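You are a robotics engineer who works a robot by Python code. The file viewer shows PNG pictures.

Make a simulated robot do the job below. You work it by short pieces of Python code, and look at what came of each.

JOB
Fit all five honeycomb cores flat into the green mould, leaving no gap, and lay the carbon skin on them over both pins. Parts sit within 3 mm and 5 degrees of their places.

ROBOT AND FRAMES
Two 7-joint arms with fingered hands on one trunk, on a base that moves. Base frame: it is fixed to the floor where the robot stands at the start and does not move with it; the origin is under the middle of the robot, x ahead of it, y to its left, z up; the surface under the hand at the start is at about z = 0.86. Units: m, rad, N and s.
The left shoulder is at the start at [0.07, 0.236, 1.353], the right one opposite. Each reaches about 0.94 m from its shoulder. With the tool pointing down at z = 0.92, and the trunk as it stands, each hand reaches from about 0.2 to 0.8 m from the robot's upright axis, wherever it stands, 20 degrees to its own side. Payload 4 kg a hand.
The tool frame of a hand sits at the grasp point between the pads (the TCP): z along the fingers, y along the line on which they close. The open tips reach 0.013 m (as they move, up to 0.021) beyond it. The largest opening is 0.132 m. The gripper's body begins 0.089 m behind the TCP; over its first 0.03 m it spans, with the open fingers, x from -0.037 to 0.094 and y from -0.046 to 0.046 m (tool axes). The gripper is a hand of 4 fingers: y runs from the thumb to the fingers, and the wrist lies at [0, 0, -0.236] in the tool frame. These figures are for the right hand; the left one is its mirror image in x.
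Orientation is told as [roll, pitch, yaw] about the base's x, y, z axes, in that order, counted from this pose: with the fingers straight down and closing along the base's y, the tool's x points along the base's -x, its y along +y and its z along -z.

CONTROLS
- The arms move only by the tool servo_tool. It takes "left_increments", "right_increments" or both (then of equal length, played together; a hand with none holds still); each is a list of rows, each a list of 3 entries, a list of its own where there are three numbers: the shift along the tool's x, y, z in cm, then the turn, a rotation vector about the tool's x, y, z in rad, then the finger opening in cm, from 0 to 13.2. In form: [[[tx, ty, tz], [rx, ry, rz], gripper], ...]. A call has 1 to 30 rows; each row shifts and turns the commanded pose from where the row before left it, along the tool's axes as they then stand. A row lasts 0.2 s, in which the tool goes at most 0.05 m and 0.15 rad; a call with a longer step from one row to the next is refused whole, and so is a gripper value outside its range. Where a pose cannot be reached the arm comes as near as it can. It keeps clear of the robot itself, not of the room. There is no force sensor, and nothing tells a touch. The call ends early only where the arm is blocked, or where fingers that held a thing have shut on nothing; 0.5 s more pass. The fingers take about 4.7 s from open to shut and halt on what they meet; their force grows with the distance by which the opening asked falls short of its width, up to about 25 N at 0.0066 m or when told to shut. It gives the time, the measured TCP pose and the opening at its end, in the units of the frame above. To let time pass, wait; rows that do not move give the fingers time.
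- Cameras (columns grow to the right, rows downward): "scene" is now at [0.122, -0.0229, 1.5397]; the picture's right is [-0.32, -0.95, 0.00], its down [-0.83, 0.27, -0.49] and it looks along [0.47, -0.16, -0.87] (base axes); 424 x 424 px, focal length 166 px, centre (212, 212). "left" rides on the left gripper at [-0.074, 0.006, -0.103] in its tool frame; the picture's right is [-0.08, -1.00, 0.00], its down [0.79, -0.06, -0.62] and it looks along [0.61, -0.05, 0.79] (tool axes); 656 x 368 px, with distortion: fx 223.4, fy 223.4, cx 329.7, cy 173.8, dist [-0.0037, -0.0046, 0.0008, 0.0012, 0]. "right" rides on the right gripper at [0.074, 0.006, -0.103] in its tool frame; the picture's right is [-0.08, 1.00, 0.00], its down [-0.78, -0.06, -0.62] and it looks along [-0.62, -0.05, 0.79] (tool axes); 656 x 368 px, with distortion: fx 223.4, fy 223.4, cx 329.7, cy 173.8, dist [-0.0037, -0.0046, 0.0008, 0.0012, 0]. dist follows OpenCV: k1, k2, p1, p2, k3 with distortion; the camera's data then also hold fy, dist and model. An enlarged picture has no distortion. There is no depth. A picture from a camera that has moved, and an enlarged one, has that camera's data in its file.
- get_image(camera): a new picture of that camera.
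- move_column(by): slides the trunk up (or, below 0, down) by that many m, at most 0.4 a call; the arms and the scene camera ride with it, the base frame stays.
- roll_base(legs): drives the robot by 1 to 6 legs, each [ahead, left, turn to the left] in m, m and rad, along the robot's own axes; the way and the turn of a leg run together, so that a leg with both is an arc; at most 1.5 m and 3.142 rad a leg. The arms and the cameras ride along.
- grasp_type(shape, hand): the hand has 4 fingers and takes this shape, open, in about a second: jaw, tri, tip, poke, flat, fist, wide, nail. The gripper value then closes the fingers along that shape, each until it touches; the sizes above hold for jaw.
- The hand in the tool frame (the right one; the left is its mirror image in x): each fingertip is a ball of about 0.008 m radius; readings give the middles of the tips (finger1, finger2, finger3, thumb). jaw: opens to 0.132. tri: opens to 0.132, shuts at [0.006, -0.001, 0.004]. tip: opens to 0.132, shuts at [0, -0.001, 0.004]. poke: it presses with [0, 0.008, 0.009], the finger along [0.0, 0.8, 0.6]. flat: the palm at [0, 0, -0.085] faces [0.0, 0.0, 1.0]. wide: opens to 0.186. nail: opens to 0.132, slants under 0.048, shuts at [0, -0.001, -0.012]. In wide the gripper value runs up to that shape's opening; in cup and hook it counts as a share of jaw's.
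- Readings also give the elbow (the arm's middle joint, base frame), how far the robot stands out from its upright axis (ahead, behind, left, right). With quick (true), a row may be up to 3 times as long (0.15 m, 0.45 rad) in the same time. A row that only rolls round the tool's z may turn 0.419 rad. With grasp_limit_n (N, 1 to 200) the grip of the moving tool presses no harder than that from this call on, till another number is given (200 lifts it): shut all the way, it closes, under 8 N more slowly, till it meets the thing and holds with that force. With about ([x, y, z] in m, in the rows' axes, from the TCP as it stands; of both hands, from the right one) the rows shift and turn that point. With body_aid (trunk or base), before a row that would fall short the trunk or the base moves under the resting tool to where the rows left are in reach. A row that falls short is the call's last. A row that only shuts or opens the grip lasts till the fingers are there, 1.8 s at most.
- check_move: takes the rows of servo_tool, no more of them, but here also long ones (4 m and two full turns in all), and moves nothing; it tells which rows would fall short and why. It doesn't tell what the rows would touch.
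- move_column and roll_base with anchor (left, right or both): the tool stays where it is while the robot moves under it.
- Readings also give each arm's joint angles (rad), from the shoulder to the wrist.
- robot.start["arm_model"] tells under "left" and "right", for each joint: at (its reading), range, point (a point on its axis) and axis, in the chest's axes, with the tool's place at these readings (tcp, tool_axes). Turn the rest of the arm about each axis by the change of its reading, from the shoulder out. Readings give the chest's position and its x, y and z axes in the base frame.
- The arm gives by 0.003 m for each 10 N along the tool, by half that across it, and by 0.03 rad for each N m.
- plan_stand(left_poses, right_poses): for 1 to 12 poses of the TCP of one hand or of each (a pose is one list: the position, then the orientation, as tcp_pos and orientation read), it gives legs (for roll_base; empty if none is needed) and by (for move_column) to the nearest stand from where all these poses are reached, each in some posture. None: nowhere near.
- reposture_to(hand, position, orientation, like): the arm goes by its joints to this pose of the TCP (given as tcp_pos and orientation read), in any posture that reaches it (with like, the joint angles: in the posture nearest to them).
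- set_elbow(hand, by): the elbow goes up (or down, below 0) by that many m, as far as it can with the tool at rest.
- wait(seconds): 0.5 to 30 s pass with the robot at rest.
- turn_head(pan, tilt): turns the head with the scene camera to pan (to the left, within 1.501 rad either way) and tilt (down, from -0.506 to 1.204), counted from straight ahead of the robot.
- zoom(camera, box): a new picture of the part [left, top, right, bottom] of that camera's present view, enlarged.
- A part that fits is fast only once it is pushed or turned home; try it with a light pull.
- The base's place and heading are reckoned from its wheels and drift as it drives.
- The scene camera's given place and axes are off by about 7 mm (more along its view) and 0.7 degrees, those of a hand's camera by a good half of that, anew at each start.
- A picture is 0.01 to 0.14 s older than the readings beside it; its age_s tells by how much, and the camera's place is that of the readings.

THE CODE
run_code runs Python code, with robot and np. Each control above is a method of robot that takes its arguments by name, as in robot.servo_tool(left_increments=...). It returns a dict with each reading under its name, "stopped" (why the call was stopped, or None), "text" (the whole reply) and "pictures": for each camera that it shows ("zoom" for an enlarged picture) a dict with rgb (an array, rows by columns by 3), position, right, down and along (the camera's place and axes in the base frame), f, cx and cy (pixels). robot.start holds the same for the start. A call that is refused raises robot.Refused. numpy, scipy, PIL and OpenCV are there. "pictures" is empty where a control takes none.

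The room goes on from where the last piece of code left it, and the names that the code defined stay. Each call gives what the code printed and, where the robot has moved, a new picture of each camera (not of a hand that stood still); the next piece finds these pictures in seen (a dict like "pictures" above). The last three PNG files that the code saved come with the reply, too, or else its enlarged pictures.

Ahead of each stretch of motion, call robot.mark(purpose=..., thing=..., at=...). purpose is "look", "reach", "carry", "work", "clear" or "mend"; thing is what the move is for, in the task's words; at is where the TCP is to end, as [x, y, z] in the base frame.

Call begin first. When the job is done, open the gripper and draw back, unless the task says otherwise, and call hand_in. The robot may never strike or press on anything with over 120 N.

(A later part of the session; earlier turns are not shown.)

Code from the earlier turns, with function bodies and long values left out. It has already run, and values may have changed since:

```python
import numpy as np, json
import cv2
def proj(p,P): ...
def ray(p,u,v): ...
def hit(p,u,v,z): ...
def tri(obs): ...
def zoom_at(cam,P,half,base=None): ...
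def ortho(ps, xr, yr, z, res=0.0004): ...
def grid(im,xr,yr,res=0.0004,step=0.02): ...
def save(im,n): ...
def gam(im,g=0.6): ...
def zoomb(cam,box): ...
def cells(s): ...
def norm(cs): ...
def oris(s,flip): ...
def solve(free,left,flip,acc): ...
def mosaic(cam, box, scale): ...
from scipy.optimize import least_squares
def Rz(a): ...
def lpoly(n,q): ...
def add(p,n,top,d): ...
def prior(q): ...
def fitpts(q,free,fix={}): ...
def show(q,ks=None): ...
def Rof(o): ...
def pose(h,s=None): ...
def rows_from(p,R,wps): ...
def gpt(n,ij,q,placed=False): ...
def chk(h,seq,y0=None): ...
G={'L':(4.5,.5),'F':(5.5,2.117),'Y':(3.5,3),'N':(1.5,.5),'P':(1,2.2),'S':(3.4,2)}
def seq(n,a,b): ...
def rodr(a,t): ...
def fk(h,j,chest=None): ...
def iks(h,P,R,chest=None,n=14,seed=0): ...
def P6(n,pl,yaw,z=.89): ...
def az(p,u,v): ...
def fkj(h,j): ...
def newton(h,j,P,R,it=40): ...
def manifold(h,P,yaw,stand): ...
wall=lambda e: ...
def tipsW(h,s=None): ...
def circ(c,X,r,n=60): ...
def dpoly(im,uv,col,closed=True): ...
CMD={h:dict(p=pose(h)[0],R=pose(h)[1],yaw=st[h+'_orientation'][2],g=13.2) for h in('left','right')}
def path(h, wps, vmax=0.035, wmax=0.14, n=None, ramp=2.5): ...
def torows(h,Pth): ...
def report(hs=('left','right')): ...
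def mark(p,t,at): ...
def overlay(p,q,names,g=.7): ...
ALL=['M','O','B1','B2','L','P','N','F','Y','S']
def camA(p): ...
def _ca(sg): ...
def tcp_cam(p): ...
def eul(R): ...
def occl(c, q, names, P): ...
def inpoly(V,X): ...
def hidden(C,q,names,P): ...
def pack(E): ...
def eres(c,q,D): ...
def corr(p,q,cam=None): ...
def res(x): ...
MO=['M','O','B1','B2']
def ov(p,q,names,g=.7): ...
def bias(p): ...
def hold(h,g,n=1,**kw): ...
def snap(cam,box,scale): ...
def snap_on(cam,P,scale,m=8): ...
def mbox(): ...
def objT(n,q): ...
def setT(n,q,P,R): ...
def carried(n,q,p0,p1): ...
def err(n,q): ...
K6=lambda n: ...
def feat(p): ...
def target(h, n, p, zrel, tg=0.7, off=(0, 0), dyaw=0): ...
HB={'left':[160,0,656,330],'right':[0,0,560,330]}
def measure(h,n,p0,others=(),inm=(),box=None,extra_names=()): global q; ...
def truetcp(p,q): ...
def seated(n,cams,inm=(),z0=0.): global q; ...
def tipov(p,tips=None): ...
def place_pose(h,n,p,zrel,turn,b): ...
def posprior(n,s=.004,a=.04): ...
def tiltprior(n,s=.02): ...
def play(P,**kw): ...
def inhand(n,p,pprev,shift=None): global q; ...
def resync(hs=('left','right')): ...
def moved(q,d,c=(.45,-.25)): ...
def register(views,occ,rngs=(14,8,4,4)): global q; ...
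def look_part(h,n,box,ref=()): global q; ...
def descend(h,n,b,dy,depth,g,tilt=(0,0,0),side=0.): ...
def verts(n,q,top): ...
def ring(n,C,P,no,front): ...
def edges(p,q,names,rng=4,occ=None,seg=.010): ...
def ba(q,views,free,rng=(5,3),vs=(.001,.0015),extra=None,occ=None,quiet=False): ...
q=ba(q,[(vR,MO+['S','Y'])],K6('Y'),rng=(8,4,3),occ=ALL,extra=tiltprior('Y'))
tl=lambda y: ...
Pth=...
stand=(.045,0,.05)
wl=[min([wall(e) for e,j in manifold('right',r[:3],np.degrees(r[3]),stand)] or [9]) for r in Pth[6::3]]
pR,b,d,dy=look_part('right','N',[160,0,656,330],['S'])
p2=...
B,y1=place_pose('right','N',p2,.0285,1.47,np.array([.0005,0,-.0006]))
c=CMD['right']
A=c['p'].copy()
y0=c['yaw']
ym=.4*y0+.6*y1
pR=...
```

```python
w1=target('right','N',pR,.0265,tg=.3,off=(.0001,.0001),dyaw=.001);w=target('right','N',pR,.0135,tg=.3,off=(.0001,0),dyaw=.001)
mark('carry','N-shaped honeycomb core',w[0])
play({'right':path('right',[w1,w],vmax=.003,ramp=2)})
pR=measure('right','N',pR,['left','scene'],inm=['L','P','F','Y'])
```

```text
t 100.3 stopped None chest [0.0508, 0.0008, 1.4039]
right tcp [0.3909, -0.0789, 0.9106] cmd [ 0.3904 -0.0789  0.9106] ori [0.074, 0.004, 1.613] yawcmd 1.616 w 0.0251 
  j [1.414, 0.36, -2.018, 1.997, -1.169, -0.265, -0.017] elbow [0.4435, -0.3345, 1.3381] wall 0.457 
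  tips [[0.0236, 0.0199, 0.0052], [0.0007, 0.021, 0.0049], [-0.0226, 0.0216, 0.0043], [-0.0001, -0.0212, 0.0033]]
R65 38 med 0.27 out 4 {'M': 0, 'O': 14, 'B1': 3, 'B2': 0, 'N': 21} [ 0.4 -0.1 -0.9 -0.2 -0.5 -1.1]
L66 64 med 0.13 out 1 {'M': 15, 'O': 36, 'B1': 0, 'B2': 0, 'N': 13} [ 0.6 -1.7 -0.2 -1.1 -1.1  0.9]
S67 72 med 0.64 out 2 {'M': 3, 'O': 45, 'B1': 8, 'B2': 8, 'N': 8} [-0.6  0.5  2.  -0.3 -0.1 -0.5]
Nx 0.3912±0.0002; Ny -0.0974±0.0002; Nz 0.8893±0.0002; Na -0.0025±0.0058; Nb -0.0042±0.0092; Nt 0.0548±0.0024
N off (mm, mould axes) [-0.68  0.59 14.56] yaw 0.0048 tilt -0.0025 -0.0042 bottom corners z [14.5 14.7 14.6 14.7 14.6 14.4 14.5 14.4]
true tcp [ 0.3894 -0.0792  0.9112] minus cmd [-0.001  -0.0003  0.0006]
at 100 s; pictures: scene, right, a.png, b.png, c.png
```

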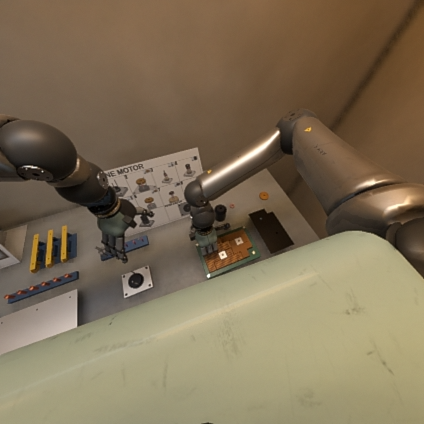

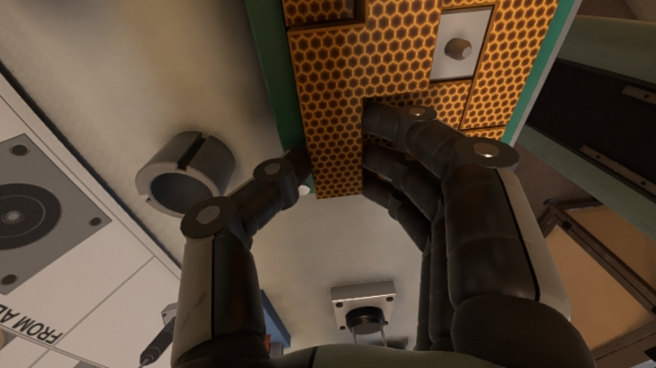

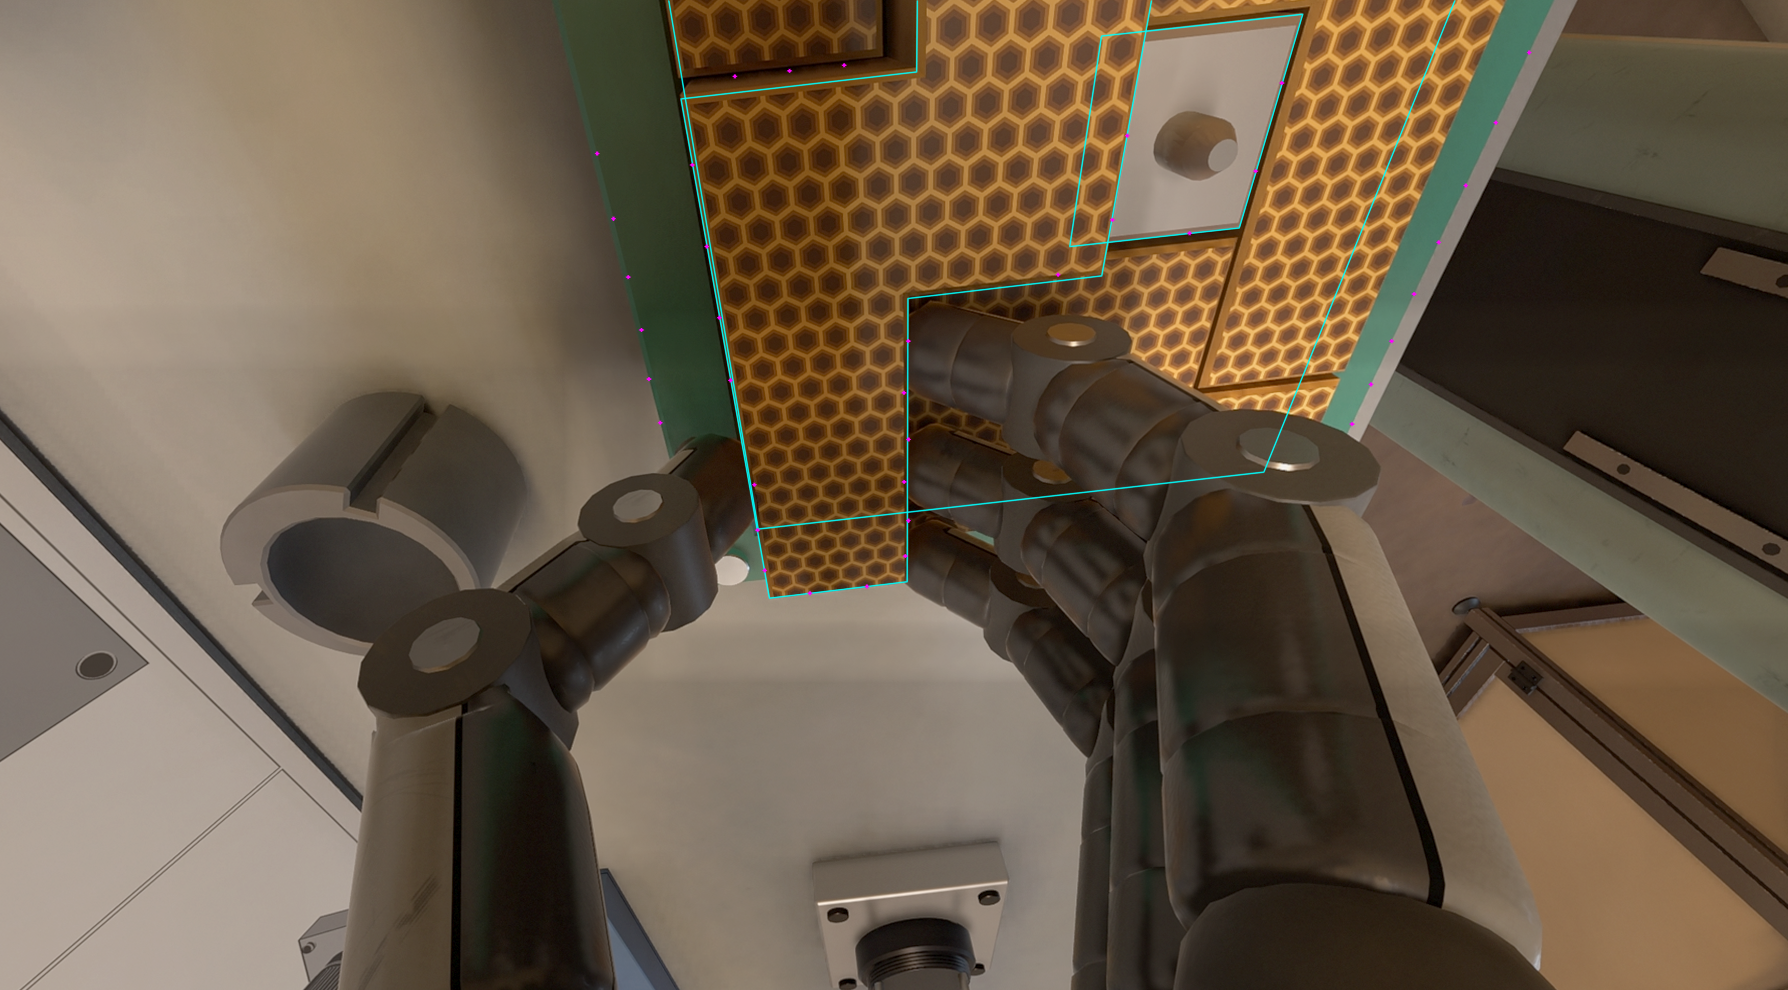

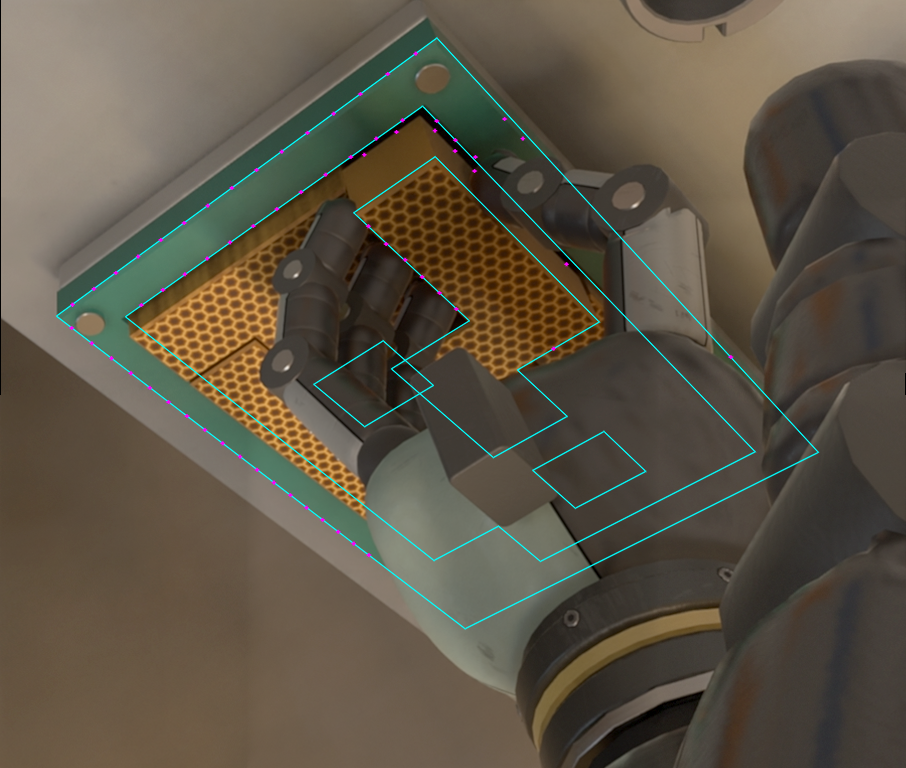

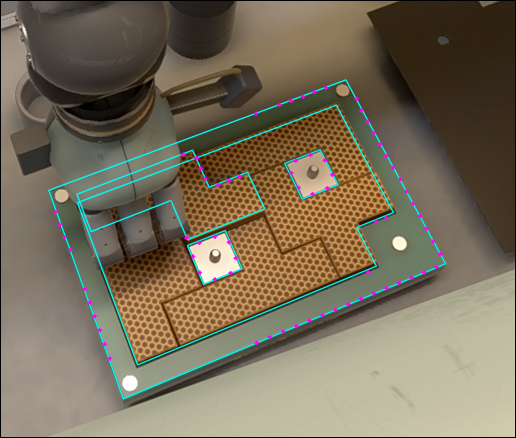

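```python
mark('clear','N-shaped honeycomb core',CMD['right']['p'])
hold('right',3.8)
pR=seated('N',[('right',),'left','scene'],inm=['L','P','F','Y'],z0=.0007)
```

```text
t 101.5 stopped None chest [0.0507, 0.0009, 1.4039]
right tcp [0.3911, -0.0788, 0.9108] cmd [ 0.3904 -0.0789  0.9106] ori [0.072, 0.004, 1.613] yawcmd 1.616 w 0.0374 
  j [1.414, 0.361, -2.018, 1.998, -1.169, -0.265, -0.016] elbow [0.4442, -0.3326, 1.3403] wall 0.459 
  tips [[0.0237, 0.0271, 0.0061], [0.0, 0.0262, 0.0043], [-0.0228, 0.0277, 0.005], [-0.0002, -0.0287, 0.0037]]
R68 27 med 0.15 out 0 {'M': 0, 'O': 14, 'B1': 3, 'B2': 0, 'N': 10} [ 0.4 -0.  -1.  -0.2 -0.9 -0.6]
L69 53 med 0.13 out 3 {'M': 17, 'O': 34, 'B1': 0, 'B2': 0, 'N': 2} [ 0.8 -1.7 -0.1 -1.1 -1.   0.8]
S70 71 med 0.59 out 5 {'M': 3, 'O': 46, 'B1': 8, 'B2': 8, 'N': 6} [-0.6  0.2  1.6 -0.4 -0.2 -0.7]
Nx 0.3921±0.0004; Ny -0.0981±0.0004; Nz 0.8786±0.0008; Na 0.0008±0.0186; Nb -0.0020±0.0170; Nt 0.0502±0.0035
N off (mm, mould axes) [ 0.14 -0.13  3.92] yaw 0.0003 tilt 0.0008 -0.0020 bottom corners z [4.  3.9 3.9 3.8 3.8 3.8 3.9 3.9]
at 102 s; pictures: scene, right, a.png, b.png, c.png
```

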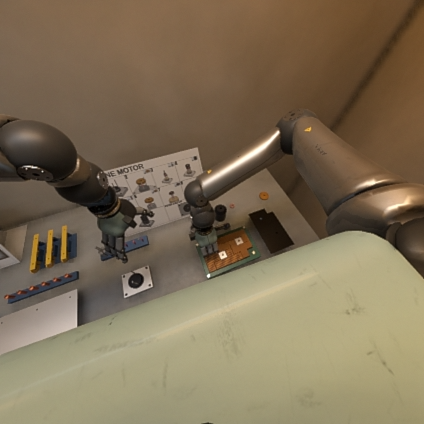

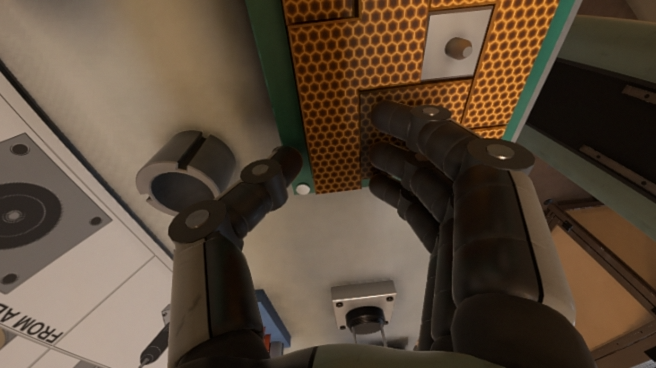

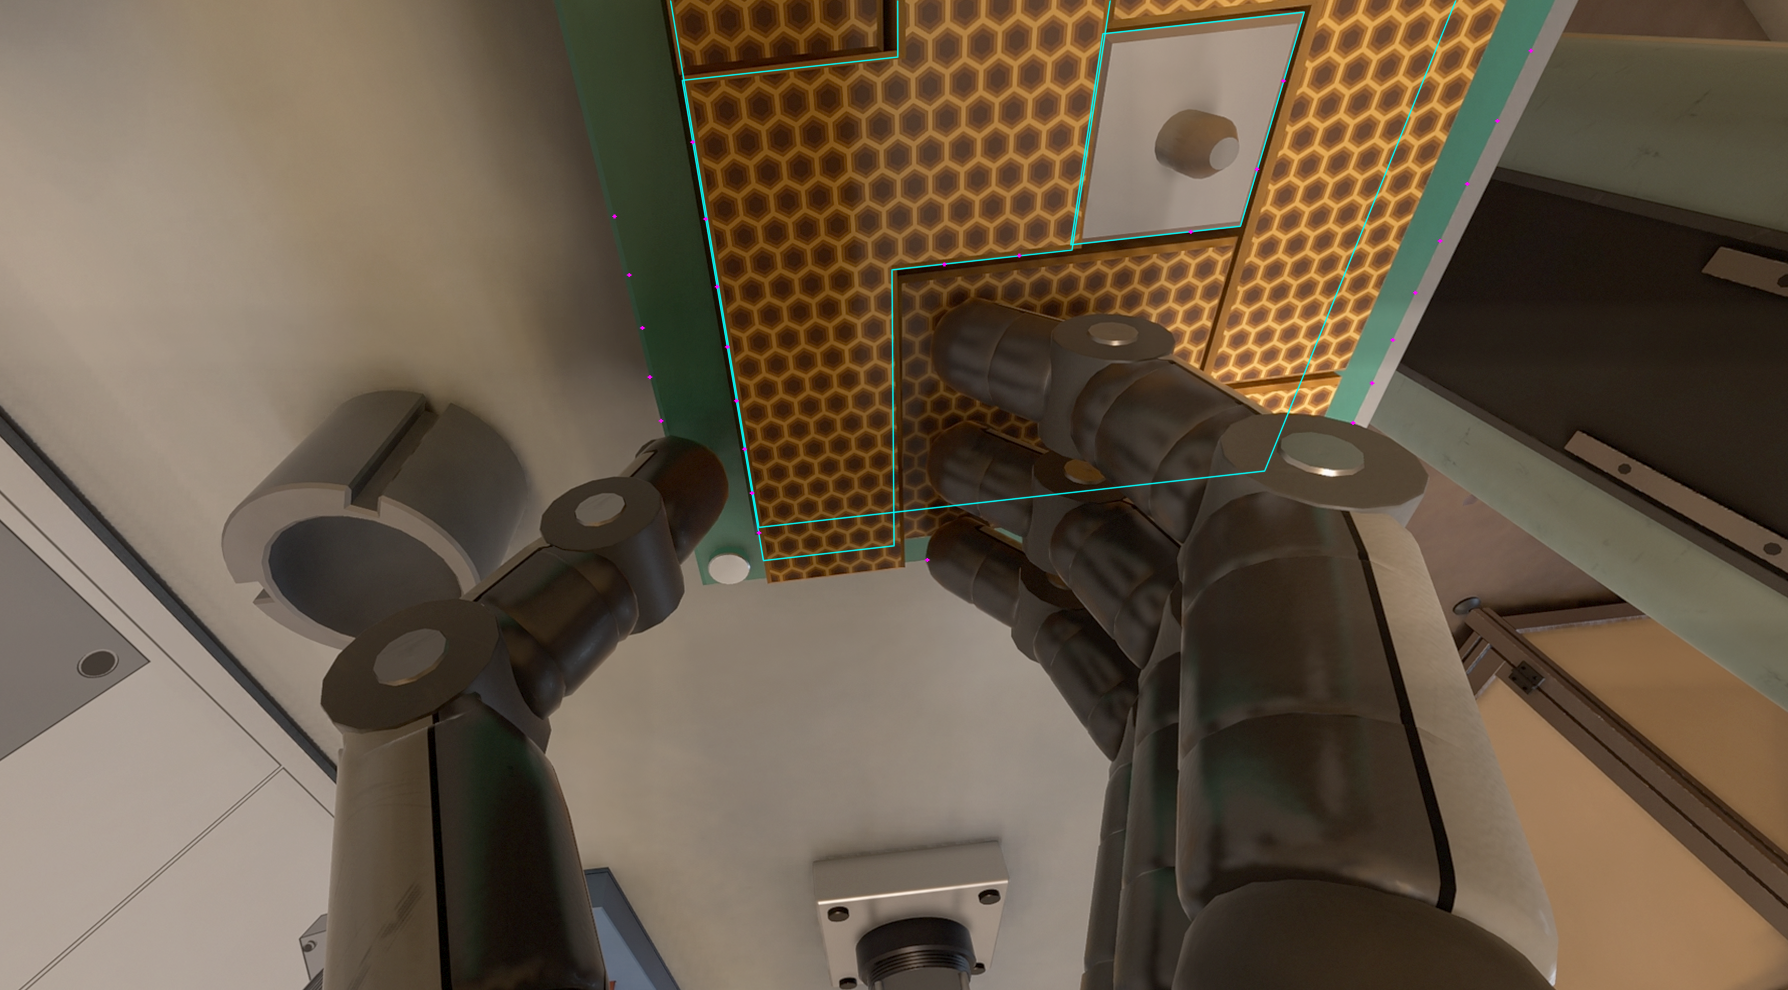

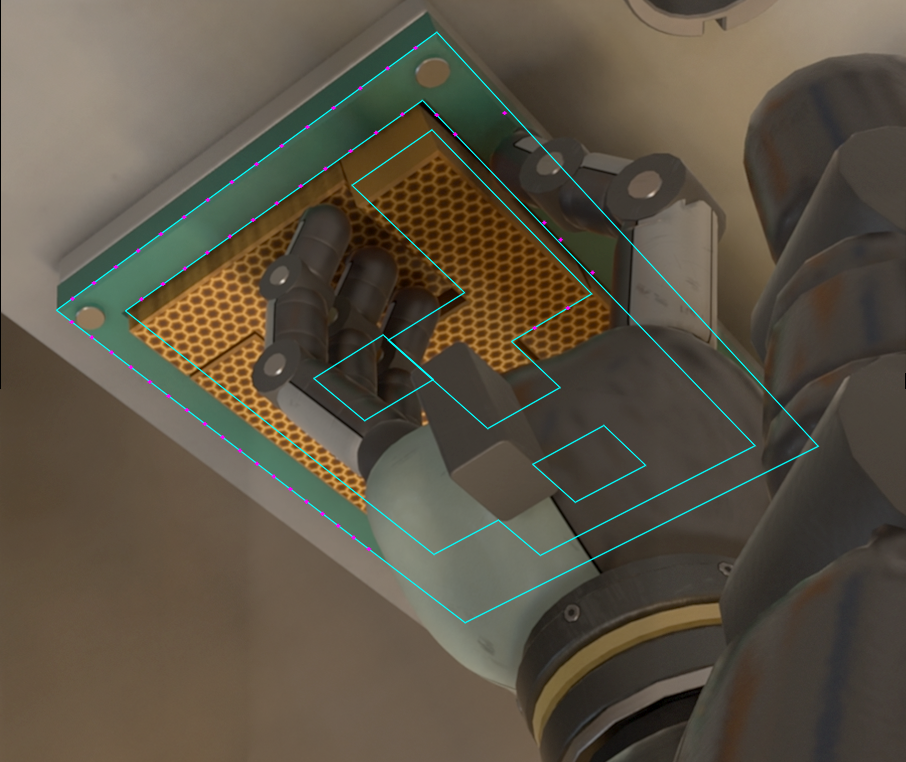

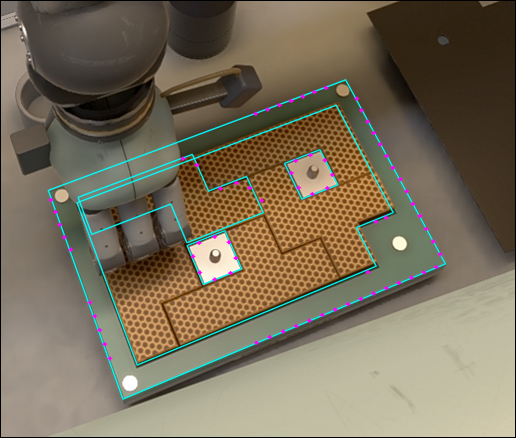

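```python
vL=snap_on('left',mbox(),6);q=ba(q,[(vL,MO)],[],rng=(8,3),vs=(.0015,.002),occ=ALL,quiet=True)
ob=[(pR,2,0,(768,583)),(pR,2,7,(903,567)),(pR,1,6,(893,270)),(pR,1,1,(683,77)),(pR,1,2,(895,53)),(pR,1,5,(1082,248)),(vL,1,0,(440,148)),(vL,1,7,(359,203)),(vL,0,0,(422,106))]
k6=K6('N')
s=least_squares(lambda x:np.concatenate([proj(corr(p,q),verts('N',dict(q,**dict(zip(k6,x))),t)[k])-uv for p,t,k,uv in ob]),[q[k] for k in k6],x_scale=.001,loss='soft_l1')
q.update(zip(k6,s.x));print(np.round(s.fun,1));err('N',q)
Vb=(verts('N',q,0)-[q['Mx'],q['My'],q['zf']])@Rz(q['Mt']);print(np.round(Vb*1e3,1))
Vb=(verts('N',q,1)-[q['Mx'],q['My'],q['zf']])@Rz(q['Mt']);print(np.round(Vb*1e3,1))
save(cv2.resize(gam(vL['rgb'],.6)[60:300,280:560],None,fx=4,fy=4,interpolation=cv2.INTER_CUBIC),'a.png')
save(cv2.resize(gam(pR['rgb'],.6)[0:620,620:1340],None,fx=1.6,fy=1.6,interpolation=cv2.INTER_CUBIC),'b.png')
```

```text
[ 1.4 -0.3 -6.3  0.4  0.8 -0.1 -1.4 -0.6  0.7 -0.3 -5.6  1.  -0.   0.9 -0.6  1.2 -1.8 -3. ]
N off (mm, mould axes) [0.31 1.5  7.79] yaw 0.0021 tilt 0.1089 -0.0049 bottom corners z [12.8  3.1  2.8 -0.4 -0.7  5.6  6.  12.5]
[[ 59.7 105.7  12.8]
 [ 59.9  17.3   3.1]
 [ 29.9  17.3   2.8]
 [ 30.  -12.6  -0.4]
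 [  1.  -12.6  -0.7]
 [  0.9  46.    5.6]
 [ 30.9  46.1   6. ]
 [ 30.7 105.7  12.5]]
[[ 59.4 103.4  34.1]
 [ 59.7  15.   24.5]
 [ 29.7  14.9  24.2]
 [ 29.8 -14.9  21. ]
 [  0.8 -14.9  20.6]
 [  0.6  43.7  27. ]
 [ 30.6  43.7  27.3]
 [ 30.5 103.4  33.8]]
at 102 s; pictures: a.png, b.png
```

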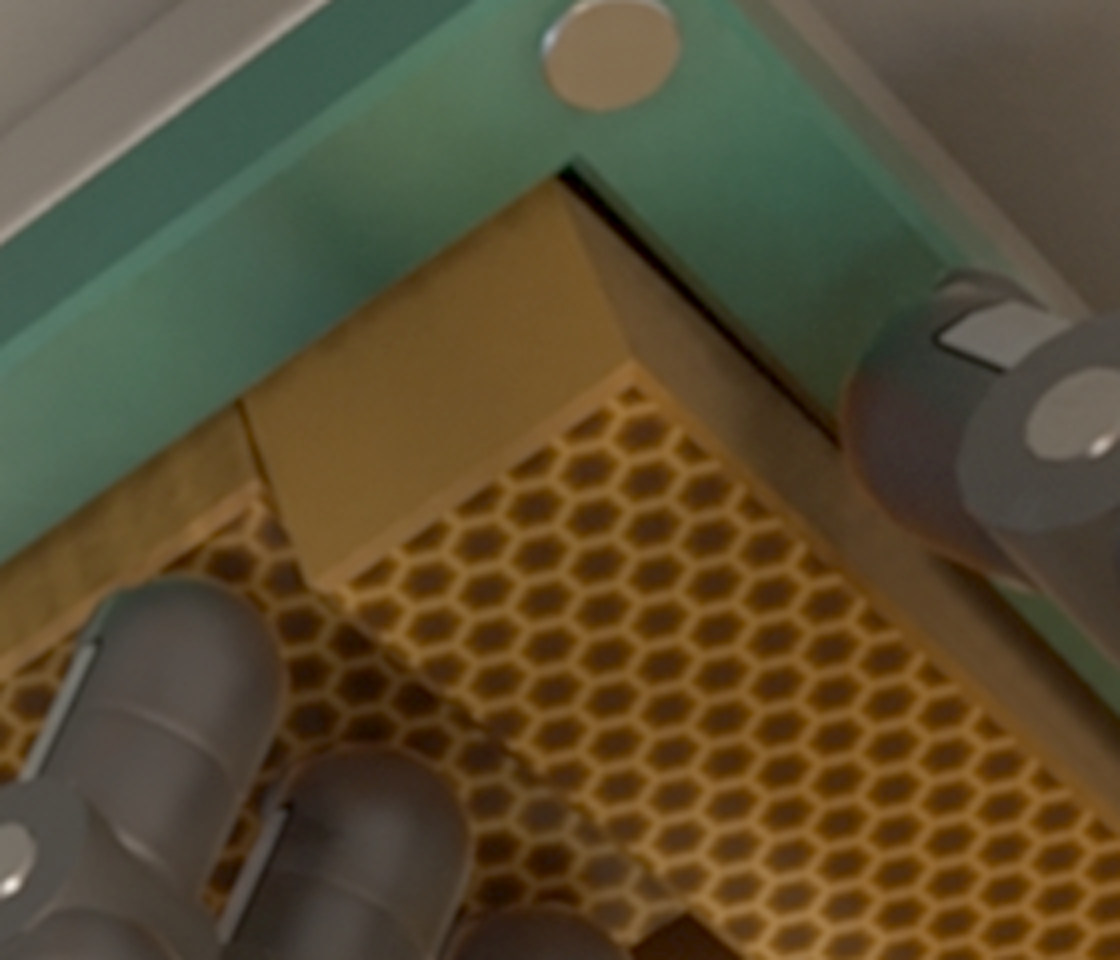

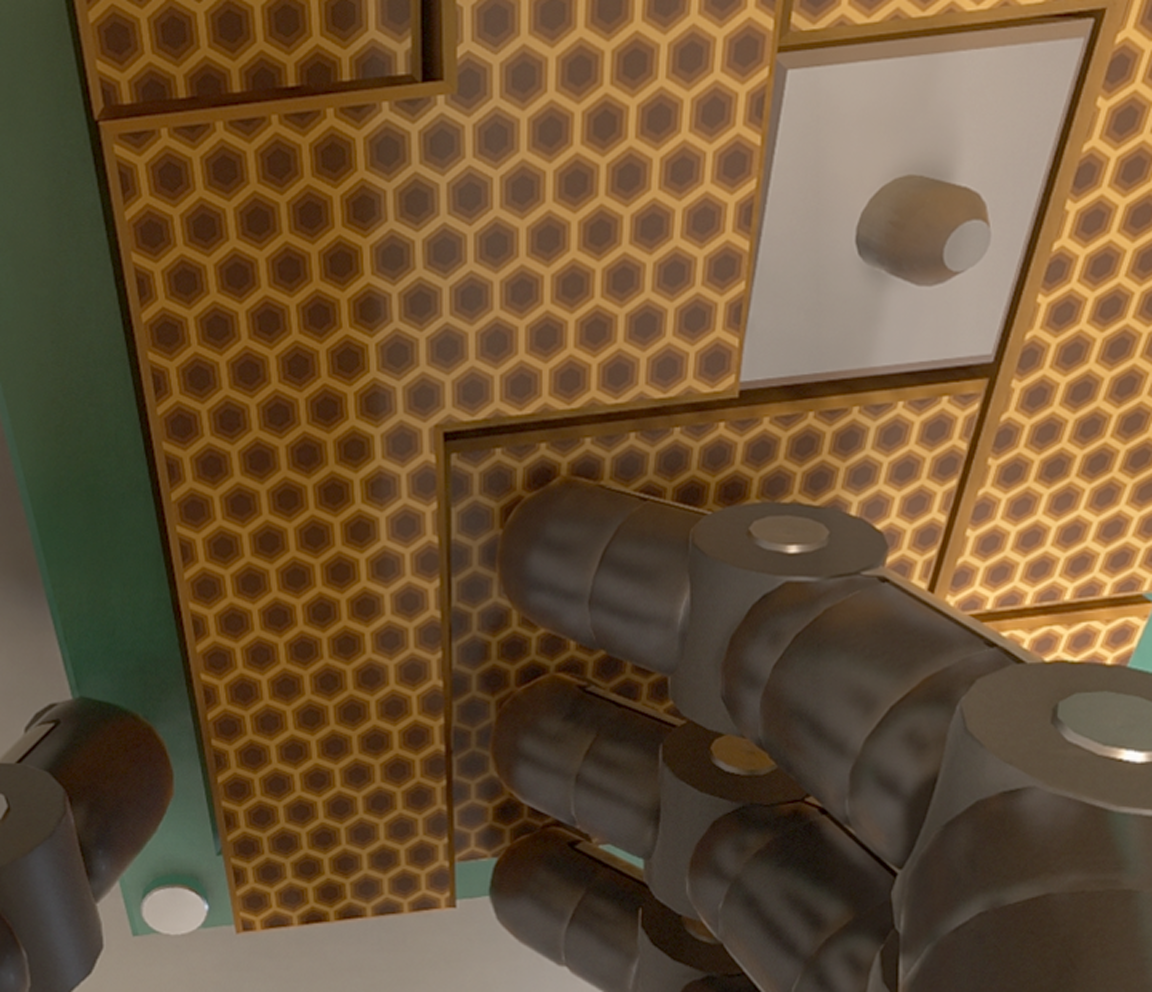

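```python
c=CMD['right'];A=c['p'].copy();y=c['yaw'];Rm=Rz(q['Mt']);t_=tl(y)
E=A+Rm@[.026,-.0105,-.0012]
mark('work','N-shaped honeycomb core',E)
play({'right':path('right',[(A+Rm@[.001,-.002,.015],y,3.8,t_),(A+Rm@[.014,-.006,.020],y,3.8,t_),(A+Rm@[.026,-.008,.014],y,3.8,t_),(A+Rm@[.026,-.0103,.007],y,3.8,t_),(E,y,3.8,t_)],vmax=.006,ramp=2.5)})
pR=seated('N',[('right',),'left'],inm=['L','P','F','Y'],z0=.0007)
```

```text
t 104.3 stopped None chest [0.0505, 0.0008, 1.404]
right tcp [0.417, -0.088, 0.9116] cmd [ 0.4169 -0.0881  0.9094] ori [0.071, -0.003, 1.613] yawcmd 1.616 w 0.0378 
  j [1.422, 0.394, -2.007, 1.937, -1.154, -0.23, -0.11] elbow [0.4398, -0.3456, 1.3416] wall 0.445 
  tips [[0.0231, 0.0274, 0.0051], [0.0, 0.0262, 0.0043], [-0.0228, 0.0277, 0.005], [-0.0002, -0.0287, 0.0037]]
R72 38 med 0.22 out 1 {'M': 7, 'O': 20, 'B1': 4, 'B2': 0, 'N': 7} [-1.4 -1.  -1.6 -0.6 -0.8 -1.2]
L73 74 med 0.29 out 4 {'M': 25, 'O': 42, 'B1': 6, 'B2': 0, 'N': 1} [-0.5 -2.8 -1.6 -1.  -1.4  1.1]
Nx 0.3922±0.0004; Ny -0.0985±0.0003; Nz 0.8754±0.0004; Na 0.0002±0.0077; Nb 0.0025±0.0153; Nt 0.0445±0.0079
N off (mm, mould axes) [ 0.2  -0.58  0.73] yaw -0.0055 tilt 0.0002 0.0025 bottom corners z [0.7 0.7 0.8 0.7 0.8 0.8 0.8 0.8]
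at 104 s; pictures: scene, right, a.png, b.png
```

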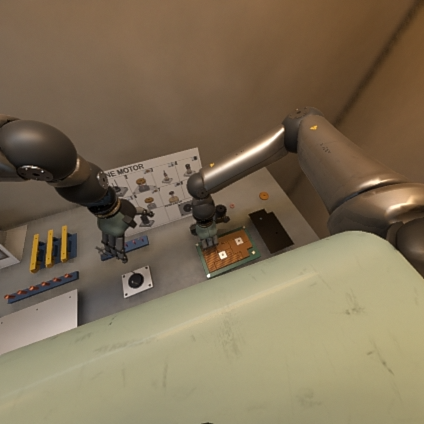

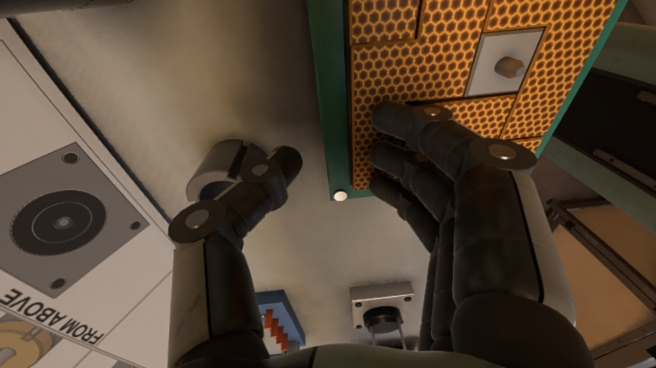

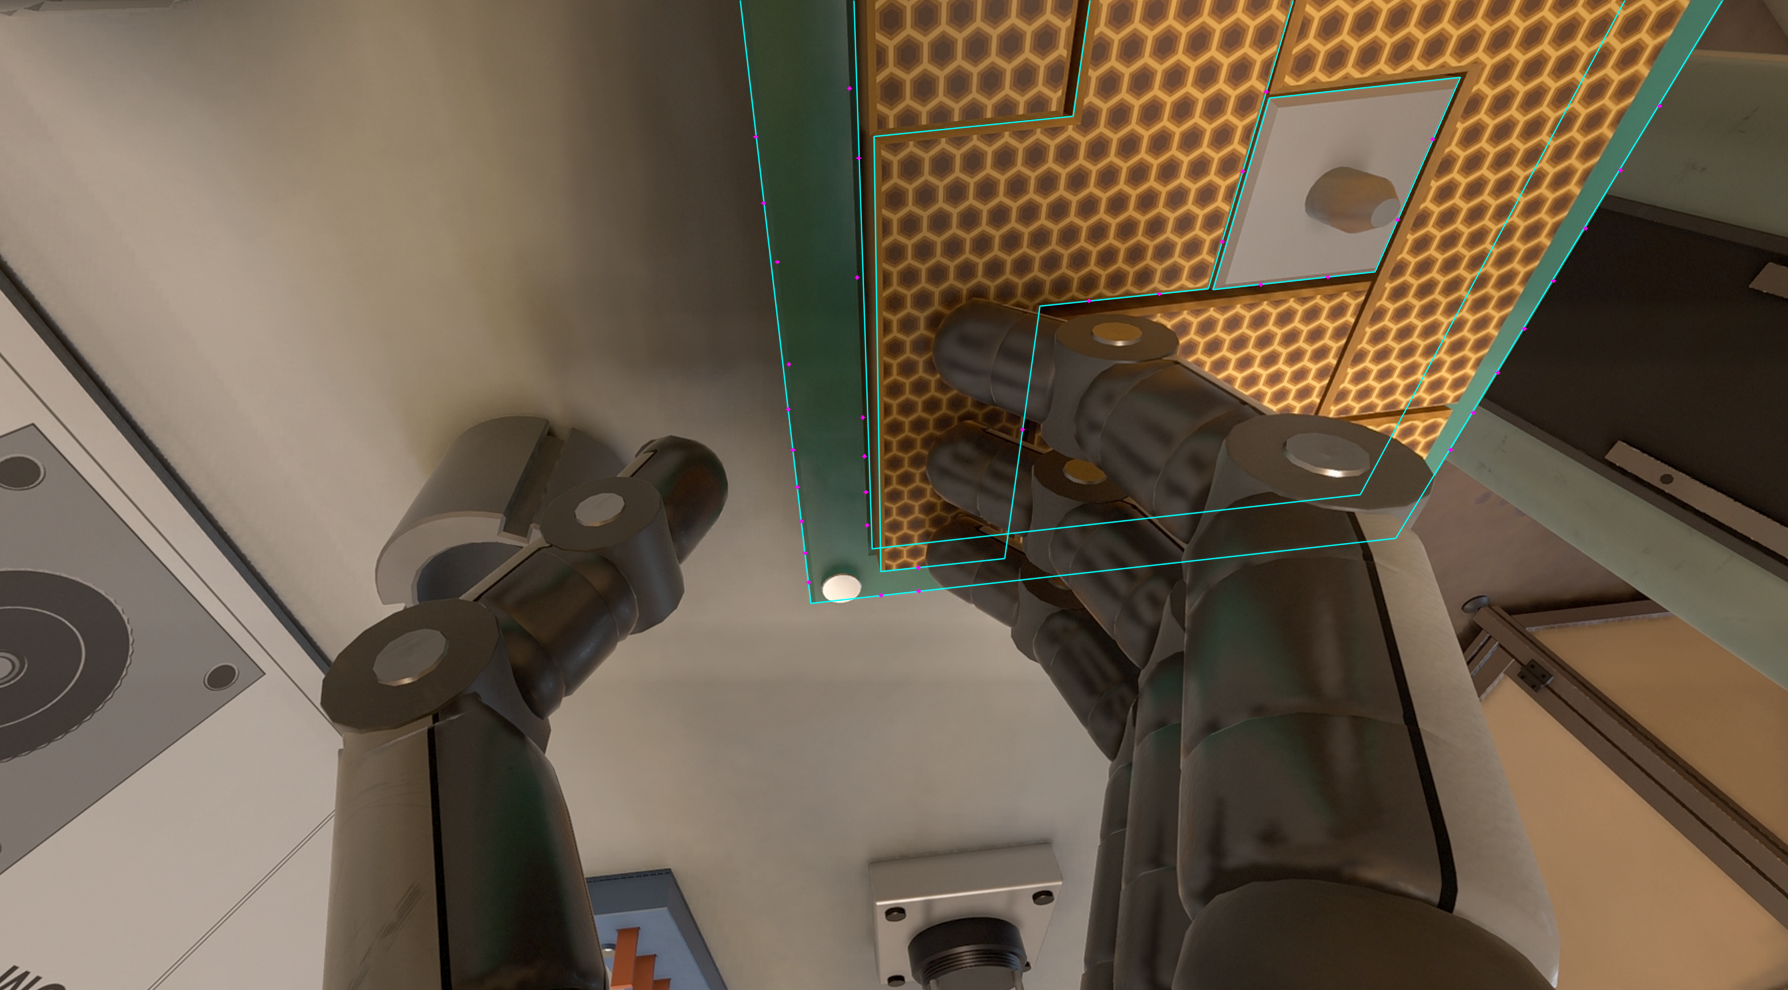

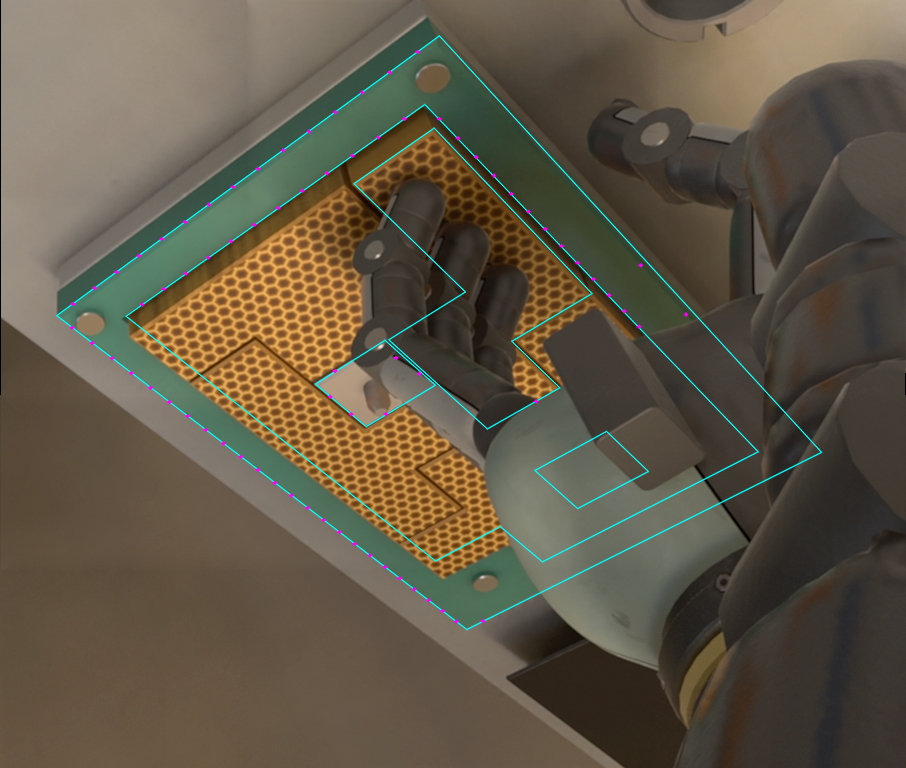

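```python
G['S']=(3.39,2)
c=CMD['right'];A=c['p'].copy();B=np.r_[gpt('S',G['S'],q),.913];y1=q['St']+np.pi/2
Pth=path('right',[(A+[-.003,-.002,.03],c['yaw']+.01,4.6,tl(c['yaw'])*.7),([.38,-.235,.958],(c['yaw']+y1)/2,9),(B+[0,.002,.016],y1-.03,12.8),(B,y1,13.2)],vmax=.03,n=20)
wl=[min([wall(e) for e,j in manifold('right',r[:3],np.degrees(r[3]),stand)] or [9]) for r in Pth[7::3]];print(np.round(wl,3))
mark('reach','carbon skin',np.r_[B[:2],.889])
if min(wl)>.11 and play({'right':Pth}):
    pR,b,d,dy=look_part('right','S',[0,0,656,330],MO)
    vS=snap_on('scene',mbox(),6);vL=snap_on('left',mbox(),6)
    save(cv2.resize(gam(vS['rgb'],.8),None,fx=2,fy=2,interpolation=cv2.INTER_CUBIC),'b.png');save(gam(vL['rgb'],.8),'c.png')
```

```text
[0.304 0.232 0.17  0.13  0.125]
t 109.4 stopped None chest [0.0503, 0.0, 1.4045]
right tcp [0.3775, -0.3838, 0.9122] cmd [ 0.378  -0.3845  0.913 ] ori [-0.005, 0.004, -3.098] yawcmd 3.191 w 0.1321 
  j [1.497, 1.328, -2.157, 2.107, -0.986, -0.333, -2.51] elbow [0.2232, -0.569, 1.3793] wall 0.145 
  tips [[0.0227, 0.0745, 0.006], [-0.0004, 0.0737, 0.0051], [-0.0224, 0.074, 0.005], [0.0004, -0.0747, 0.005]]
R74 86 med 0.39 out 2 {'S': 44, 'M': 13, 'O': 22, 'B1': 2, 'B2': 5} [ 1.8 -1.6 -0.7  2.3  1.8 -3.4]
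true [ 0.3787 -0.3852  0.9123] bias [ 0.0006 -0.0006 -0.0007] eul [-0.0067 -0.0004 -3.1005] grip point in tool frame [-0.0006 -0.0005  0.0242] dyaw -0.0083
at 109 s; pictures: scene, right, a.png, b.png, c.png
```

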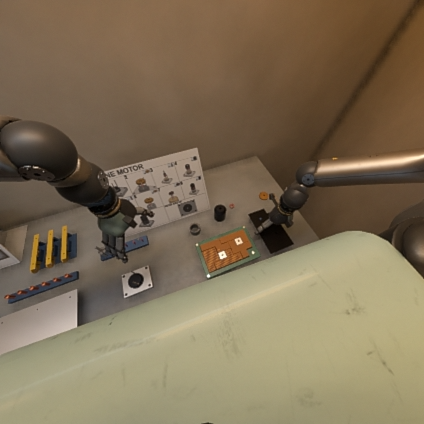

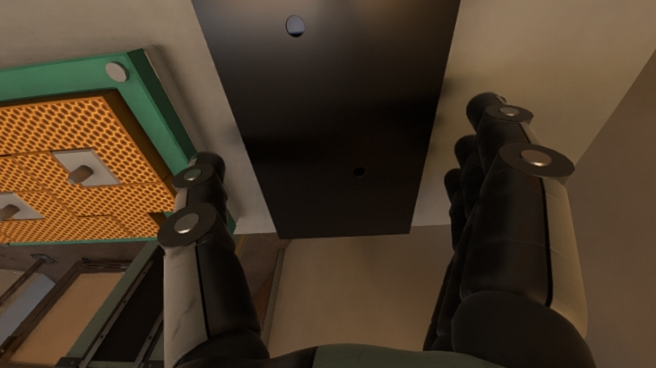

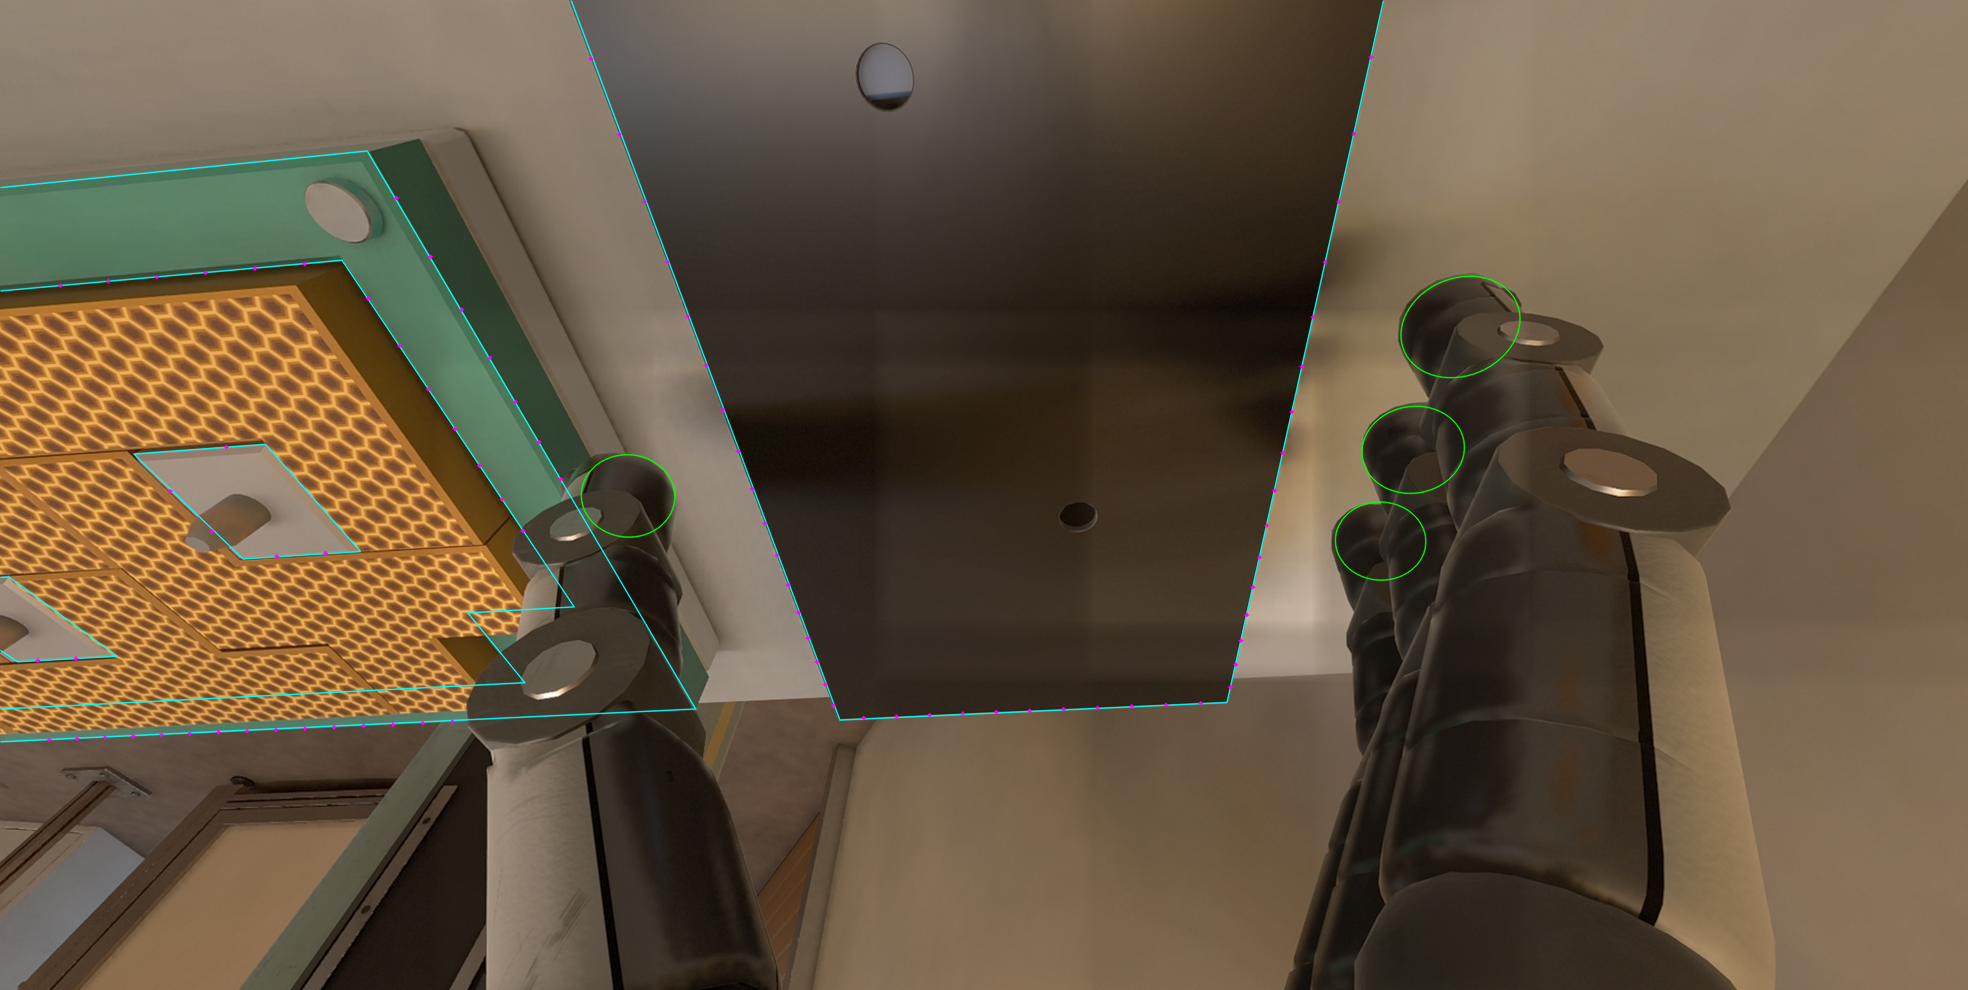

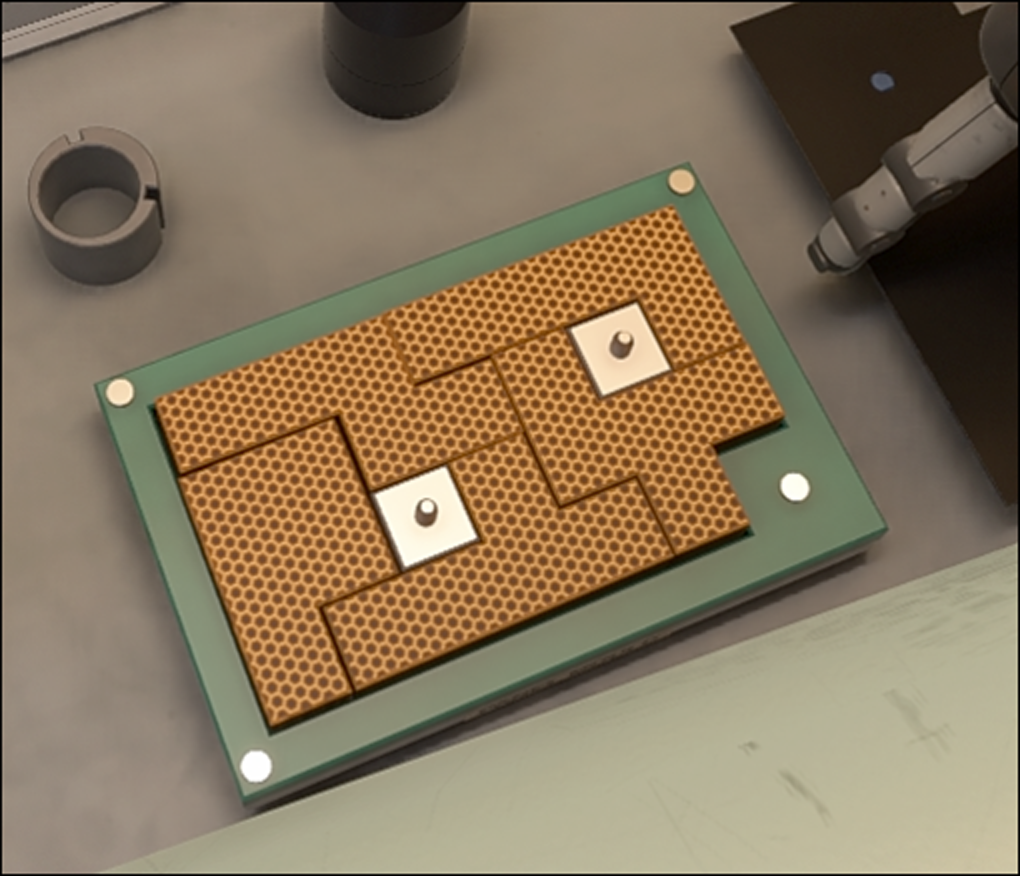

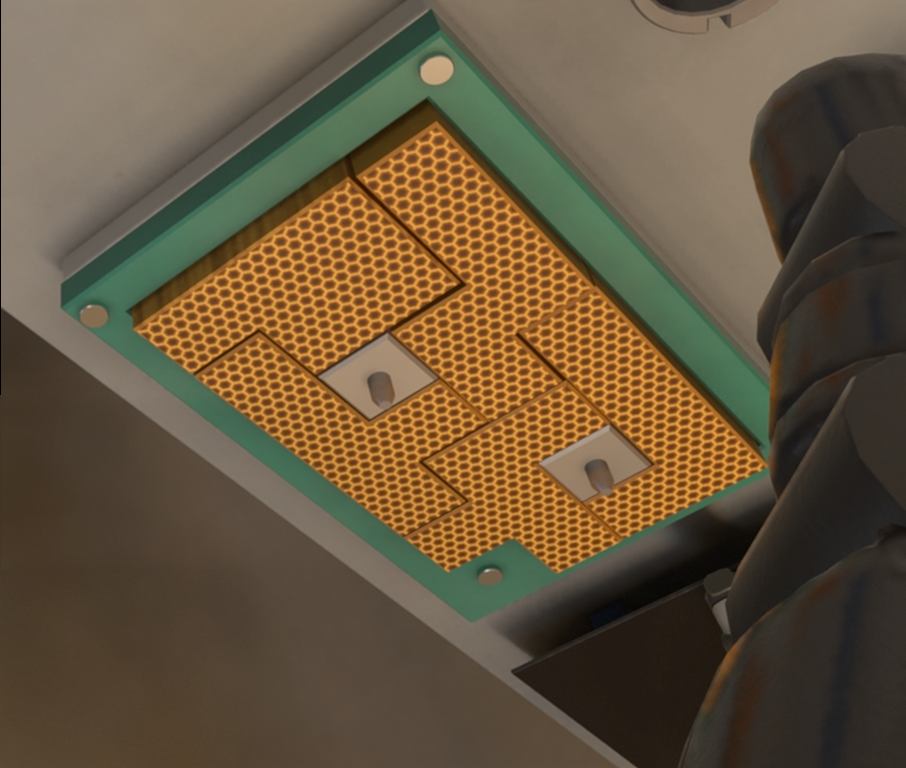

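```python
c=corr(pR,q)
for uv,ij in(((885,76),(5.5,1.5)),((1078,517),(2.5,2.5))): print('hole',hit(c,*uv,q['zS'])[:2]-gpt('S',ij,q))
print('hole dia',np.linalg.norm(hit(c,856,76,q['zS'])-hit(c,914,76,q['zS'])))
descend('right','S',b+[0,0,.0004],dy*.7,-.0007,13.0,side=.0012)
pR,b,d,dy=look_part('right','S',[0,0,656,330],MO)
if abs(d[0])<.003 and abs(d[1])<.0035 and -.001<d[2]<0.0022:
    hold('right',0,grasp_limit_n=12)
    p2=snap('right',[0,0,656,330],3);inhand('S',p2,pR);save(ov(p2,q,['S']),'a.png')
    vS=snap_on('scene',verts('S',q,1),6);save(cv2.resize(gam(vS['rgb'],.6),None,fx=2,fy=2,interpolation=cv2.INTER_CUBIC),'b.png')
```

```text
hole [ 0.0002 -0.    ]
hole [0.0006 0.0003]
hole dia 0.0089996152735771
t 110.6 stopped None chest [0.0503, -0.0014, 1.4026]
right tcp [0.3773, -0.3852, 0.8892] cmd [ 0.3775 -0.3851  0.8891] ori [-0.008, 0.0, -3.087] yawcmd 3.197 w 0.1299 
  j [1.419, 1.299, -2.14, 2.056, -0.923, -0.346, -2.552] elbow [0.2303, -0.5626, 1.3664] wall 0.154 
  tips [[0.0227, 0.0732, 0.0057], [0.0001, 0.0729, 0.0066], [-0.0233, 0.0725, 0.0049], [0.0007, -0.0752, 0.0027]]
R77 71 med 0.61 out 2 {'S': 44, 'M': 11, 'O': 12, 'B1': 0, 'B2': 4} [ 1.6 -2.4  0.1  0.3  1.9 -4.2]
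true [ 0.379  -0.3861  0.8891] bias [ 0.0015 -0.001  -0.0001] eul [-0.0075 -0.0007 -3.0906] grip point in tool frame [-0.0009 -0.0016  0.0009] dyaw 0.0016
t 112.1 stopped None chest [0.0504, -0.0013, 1.4026]
right tcp [0.3771, -0.3851, 0.8892] cmd [ 0.3775 -0.3851  0.8891] ori [-0.01, -0.001, -3.087] yawcmd 3.197 w 0.1172 
  j [1.419, 1.3, -2.142, 2.056, -0.923, -0.344, -2.553] elbow [0.226, -0.5637, 1.3694] wall 0.151 
  tips [[0.0227, 0.066, 0.0051], [-0.0002, 0.0652, 0.0064], [-0.023, 0.0651, 0.0055], [0.0001, -0.0674, 0.0037]]
inhand 43 0.7091280389402639 [ 0.382  -0.3844  1.621 ]
at 112 s; pictures: scene, right, a.png, b.png
```

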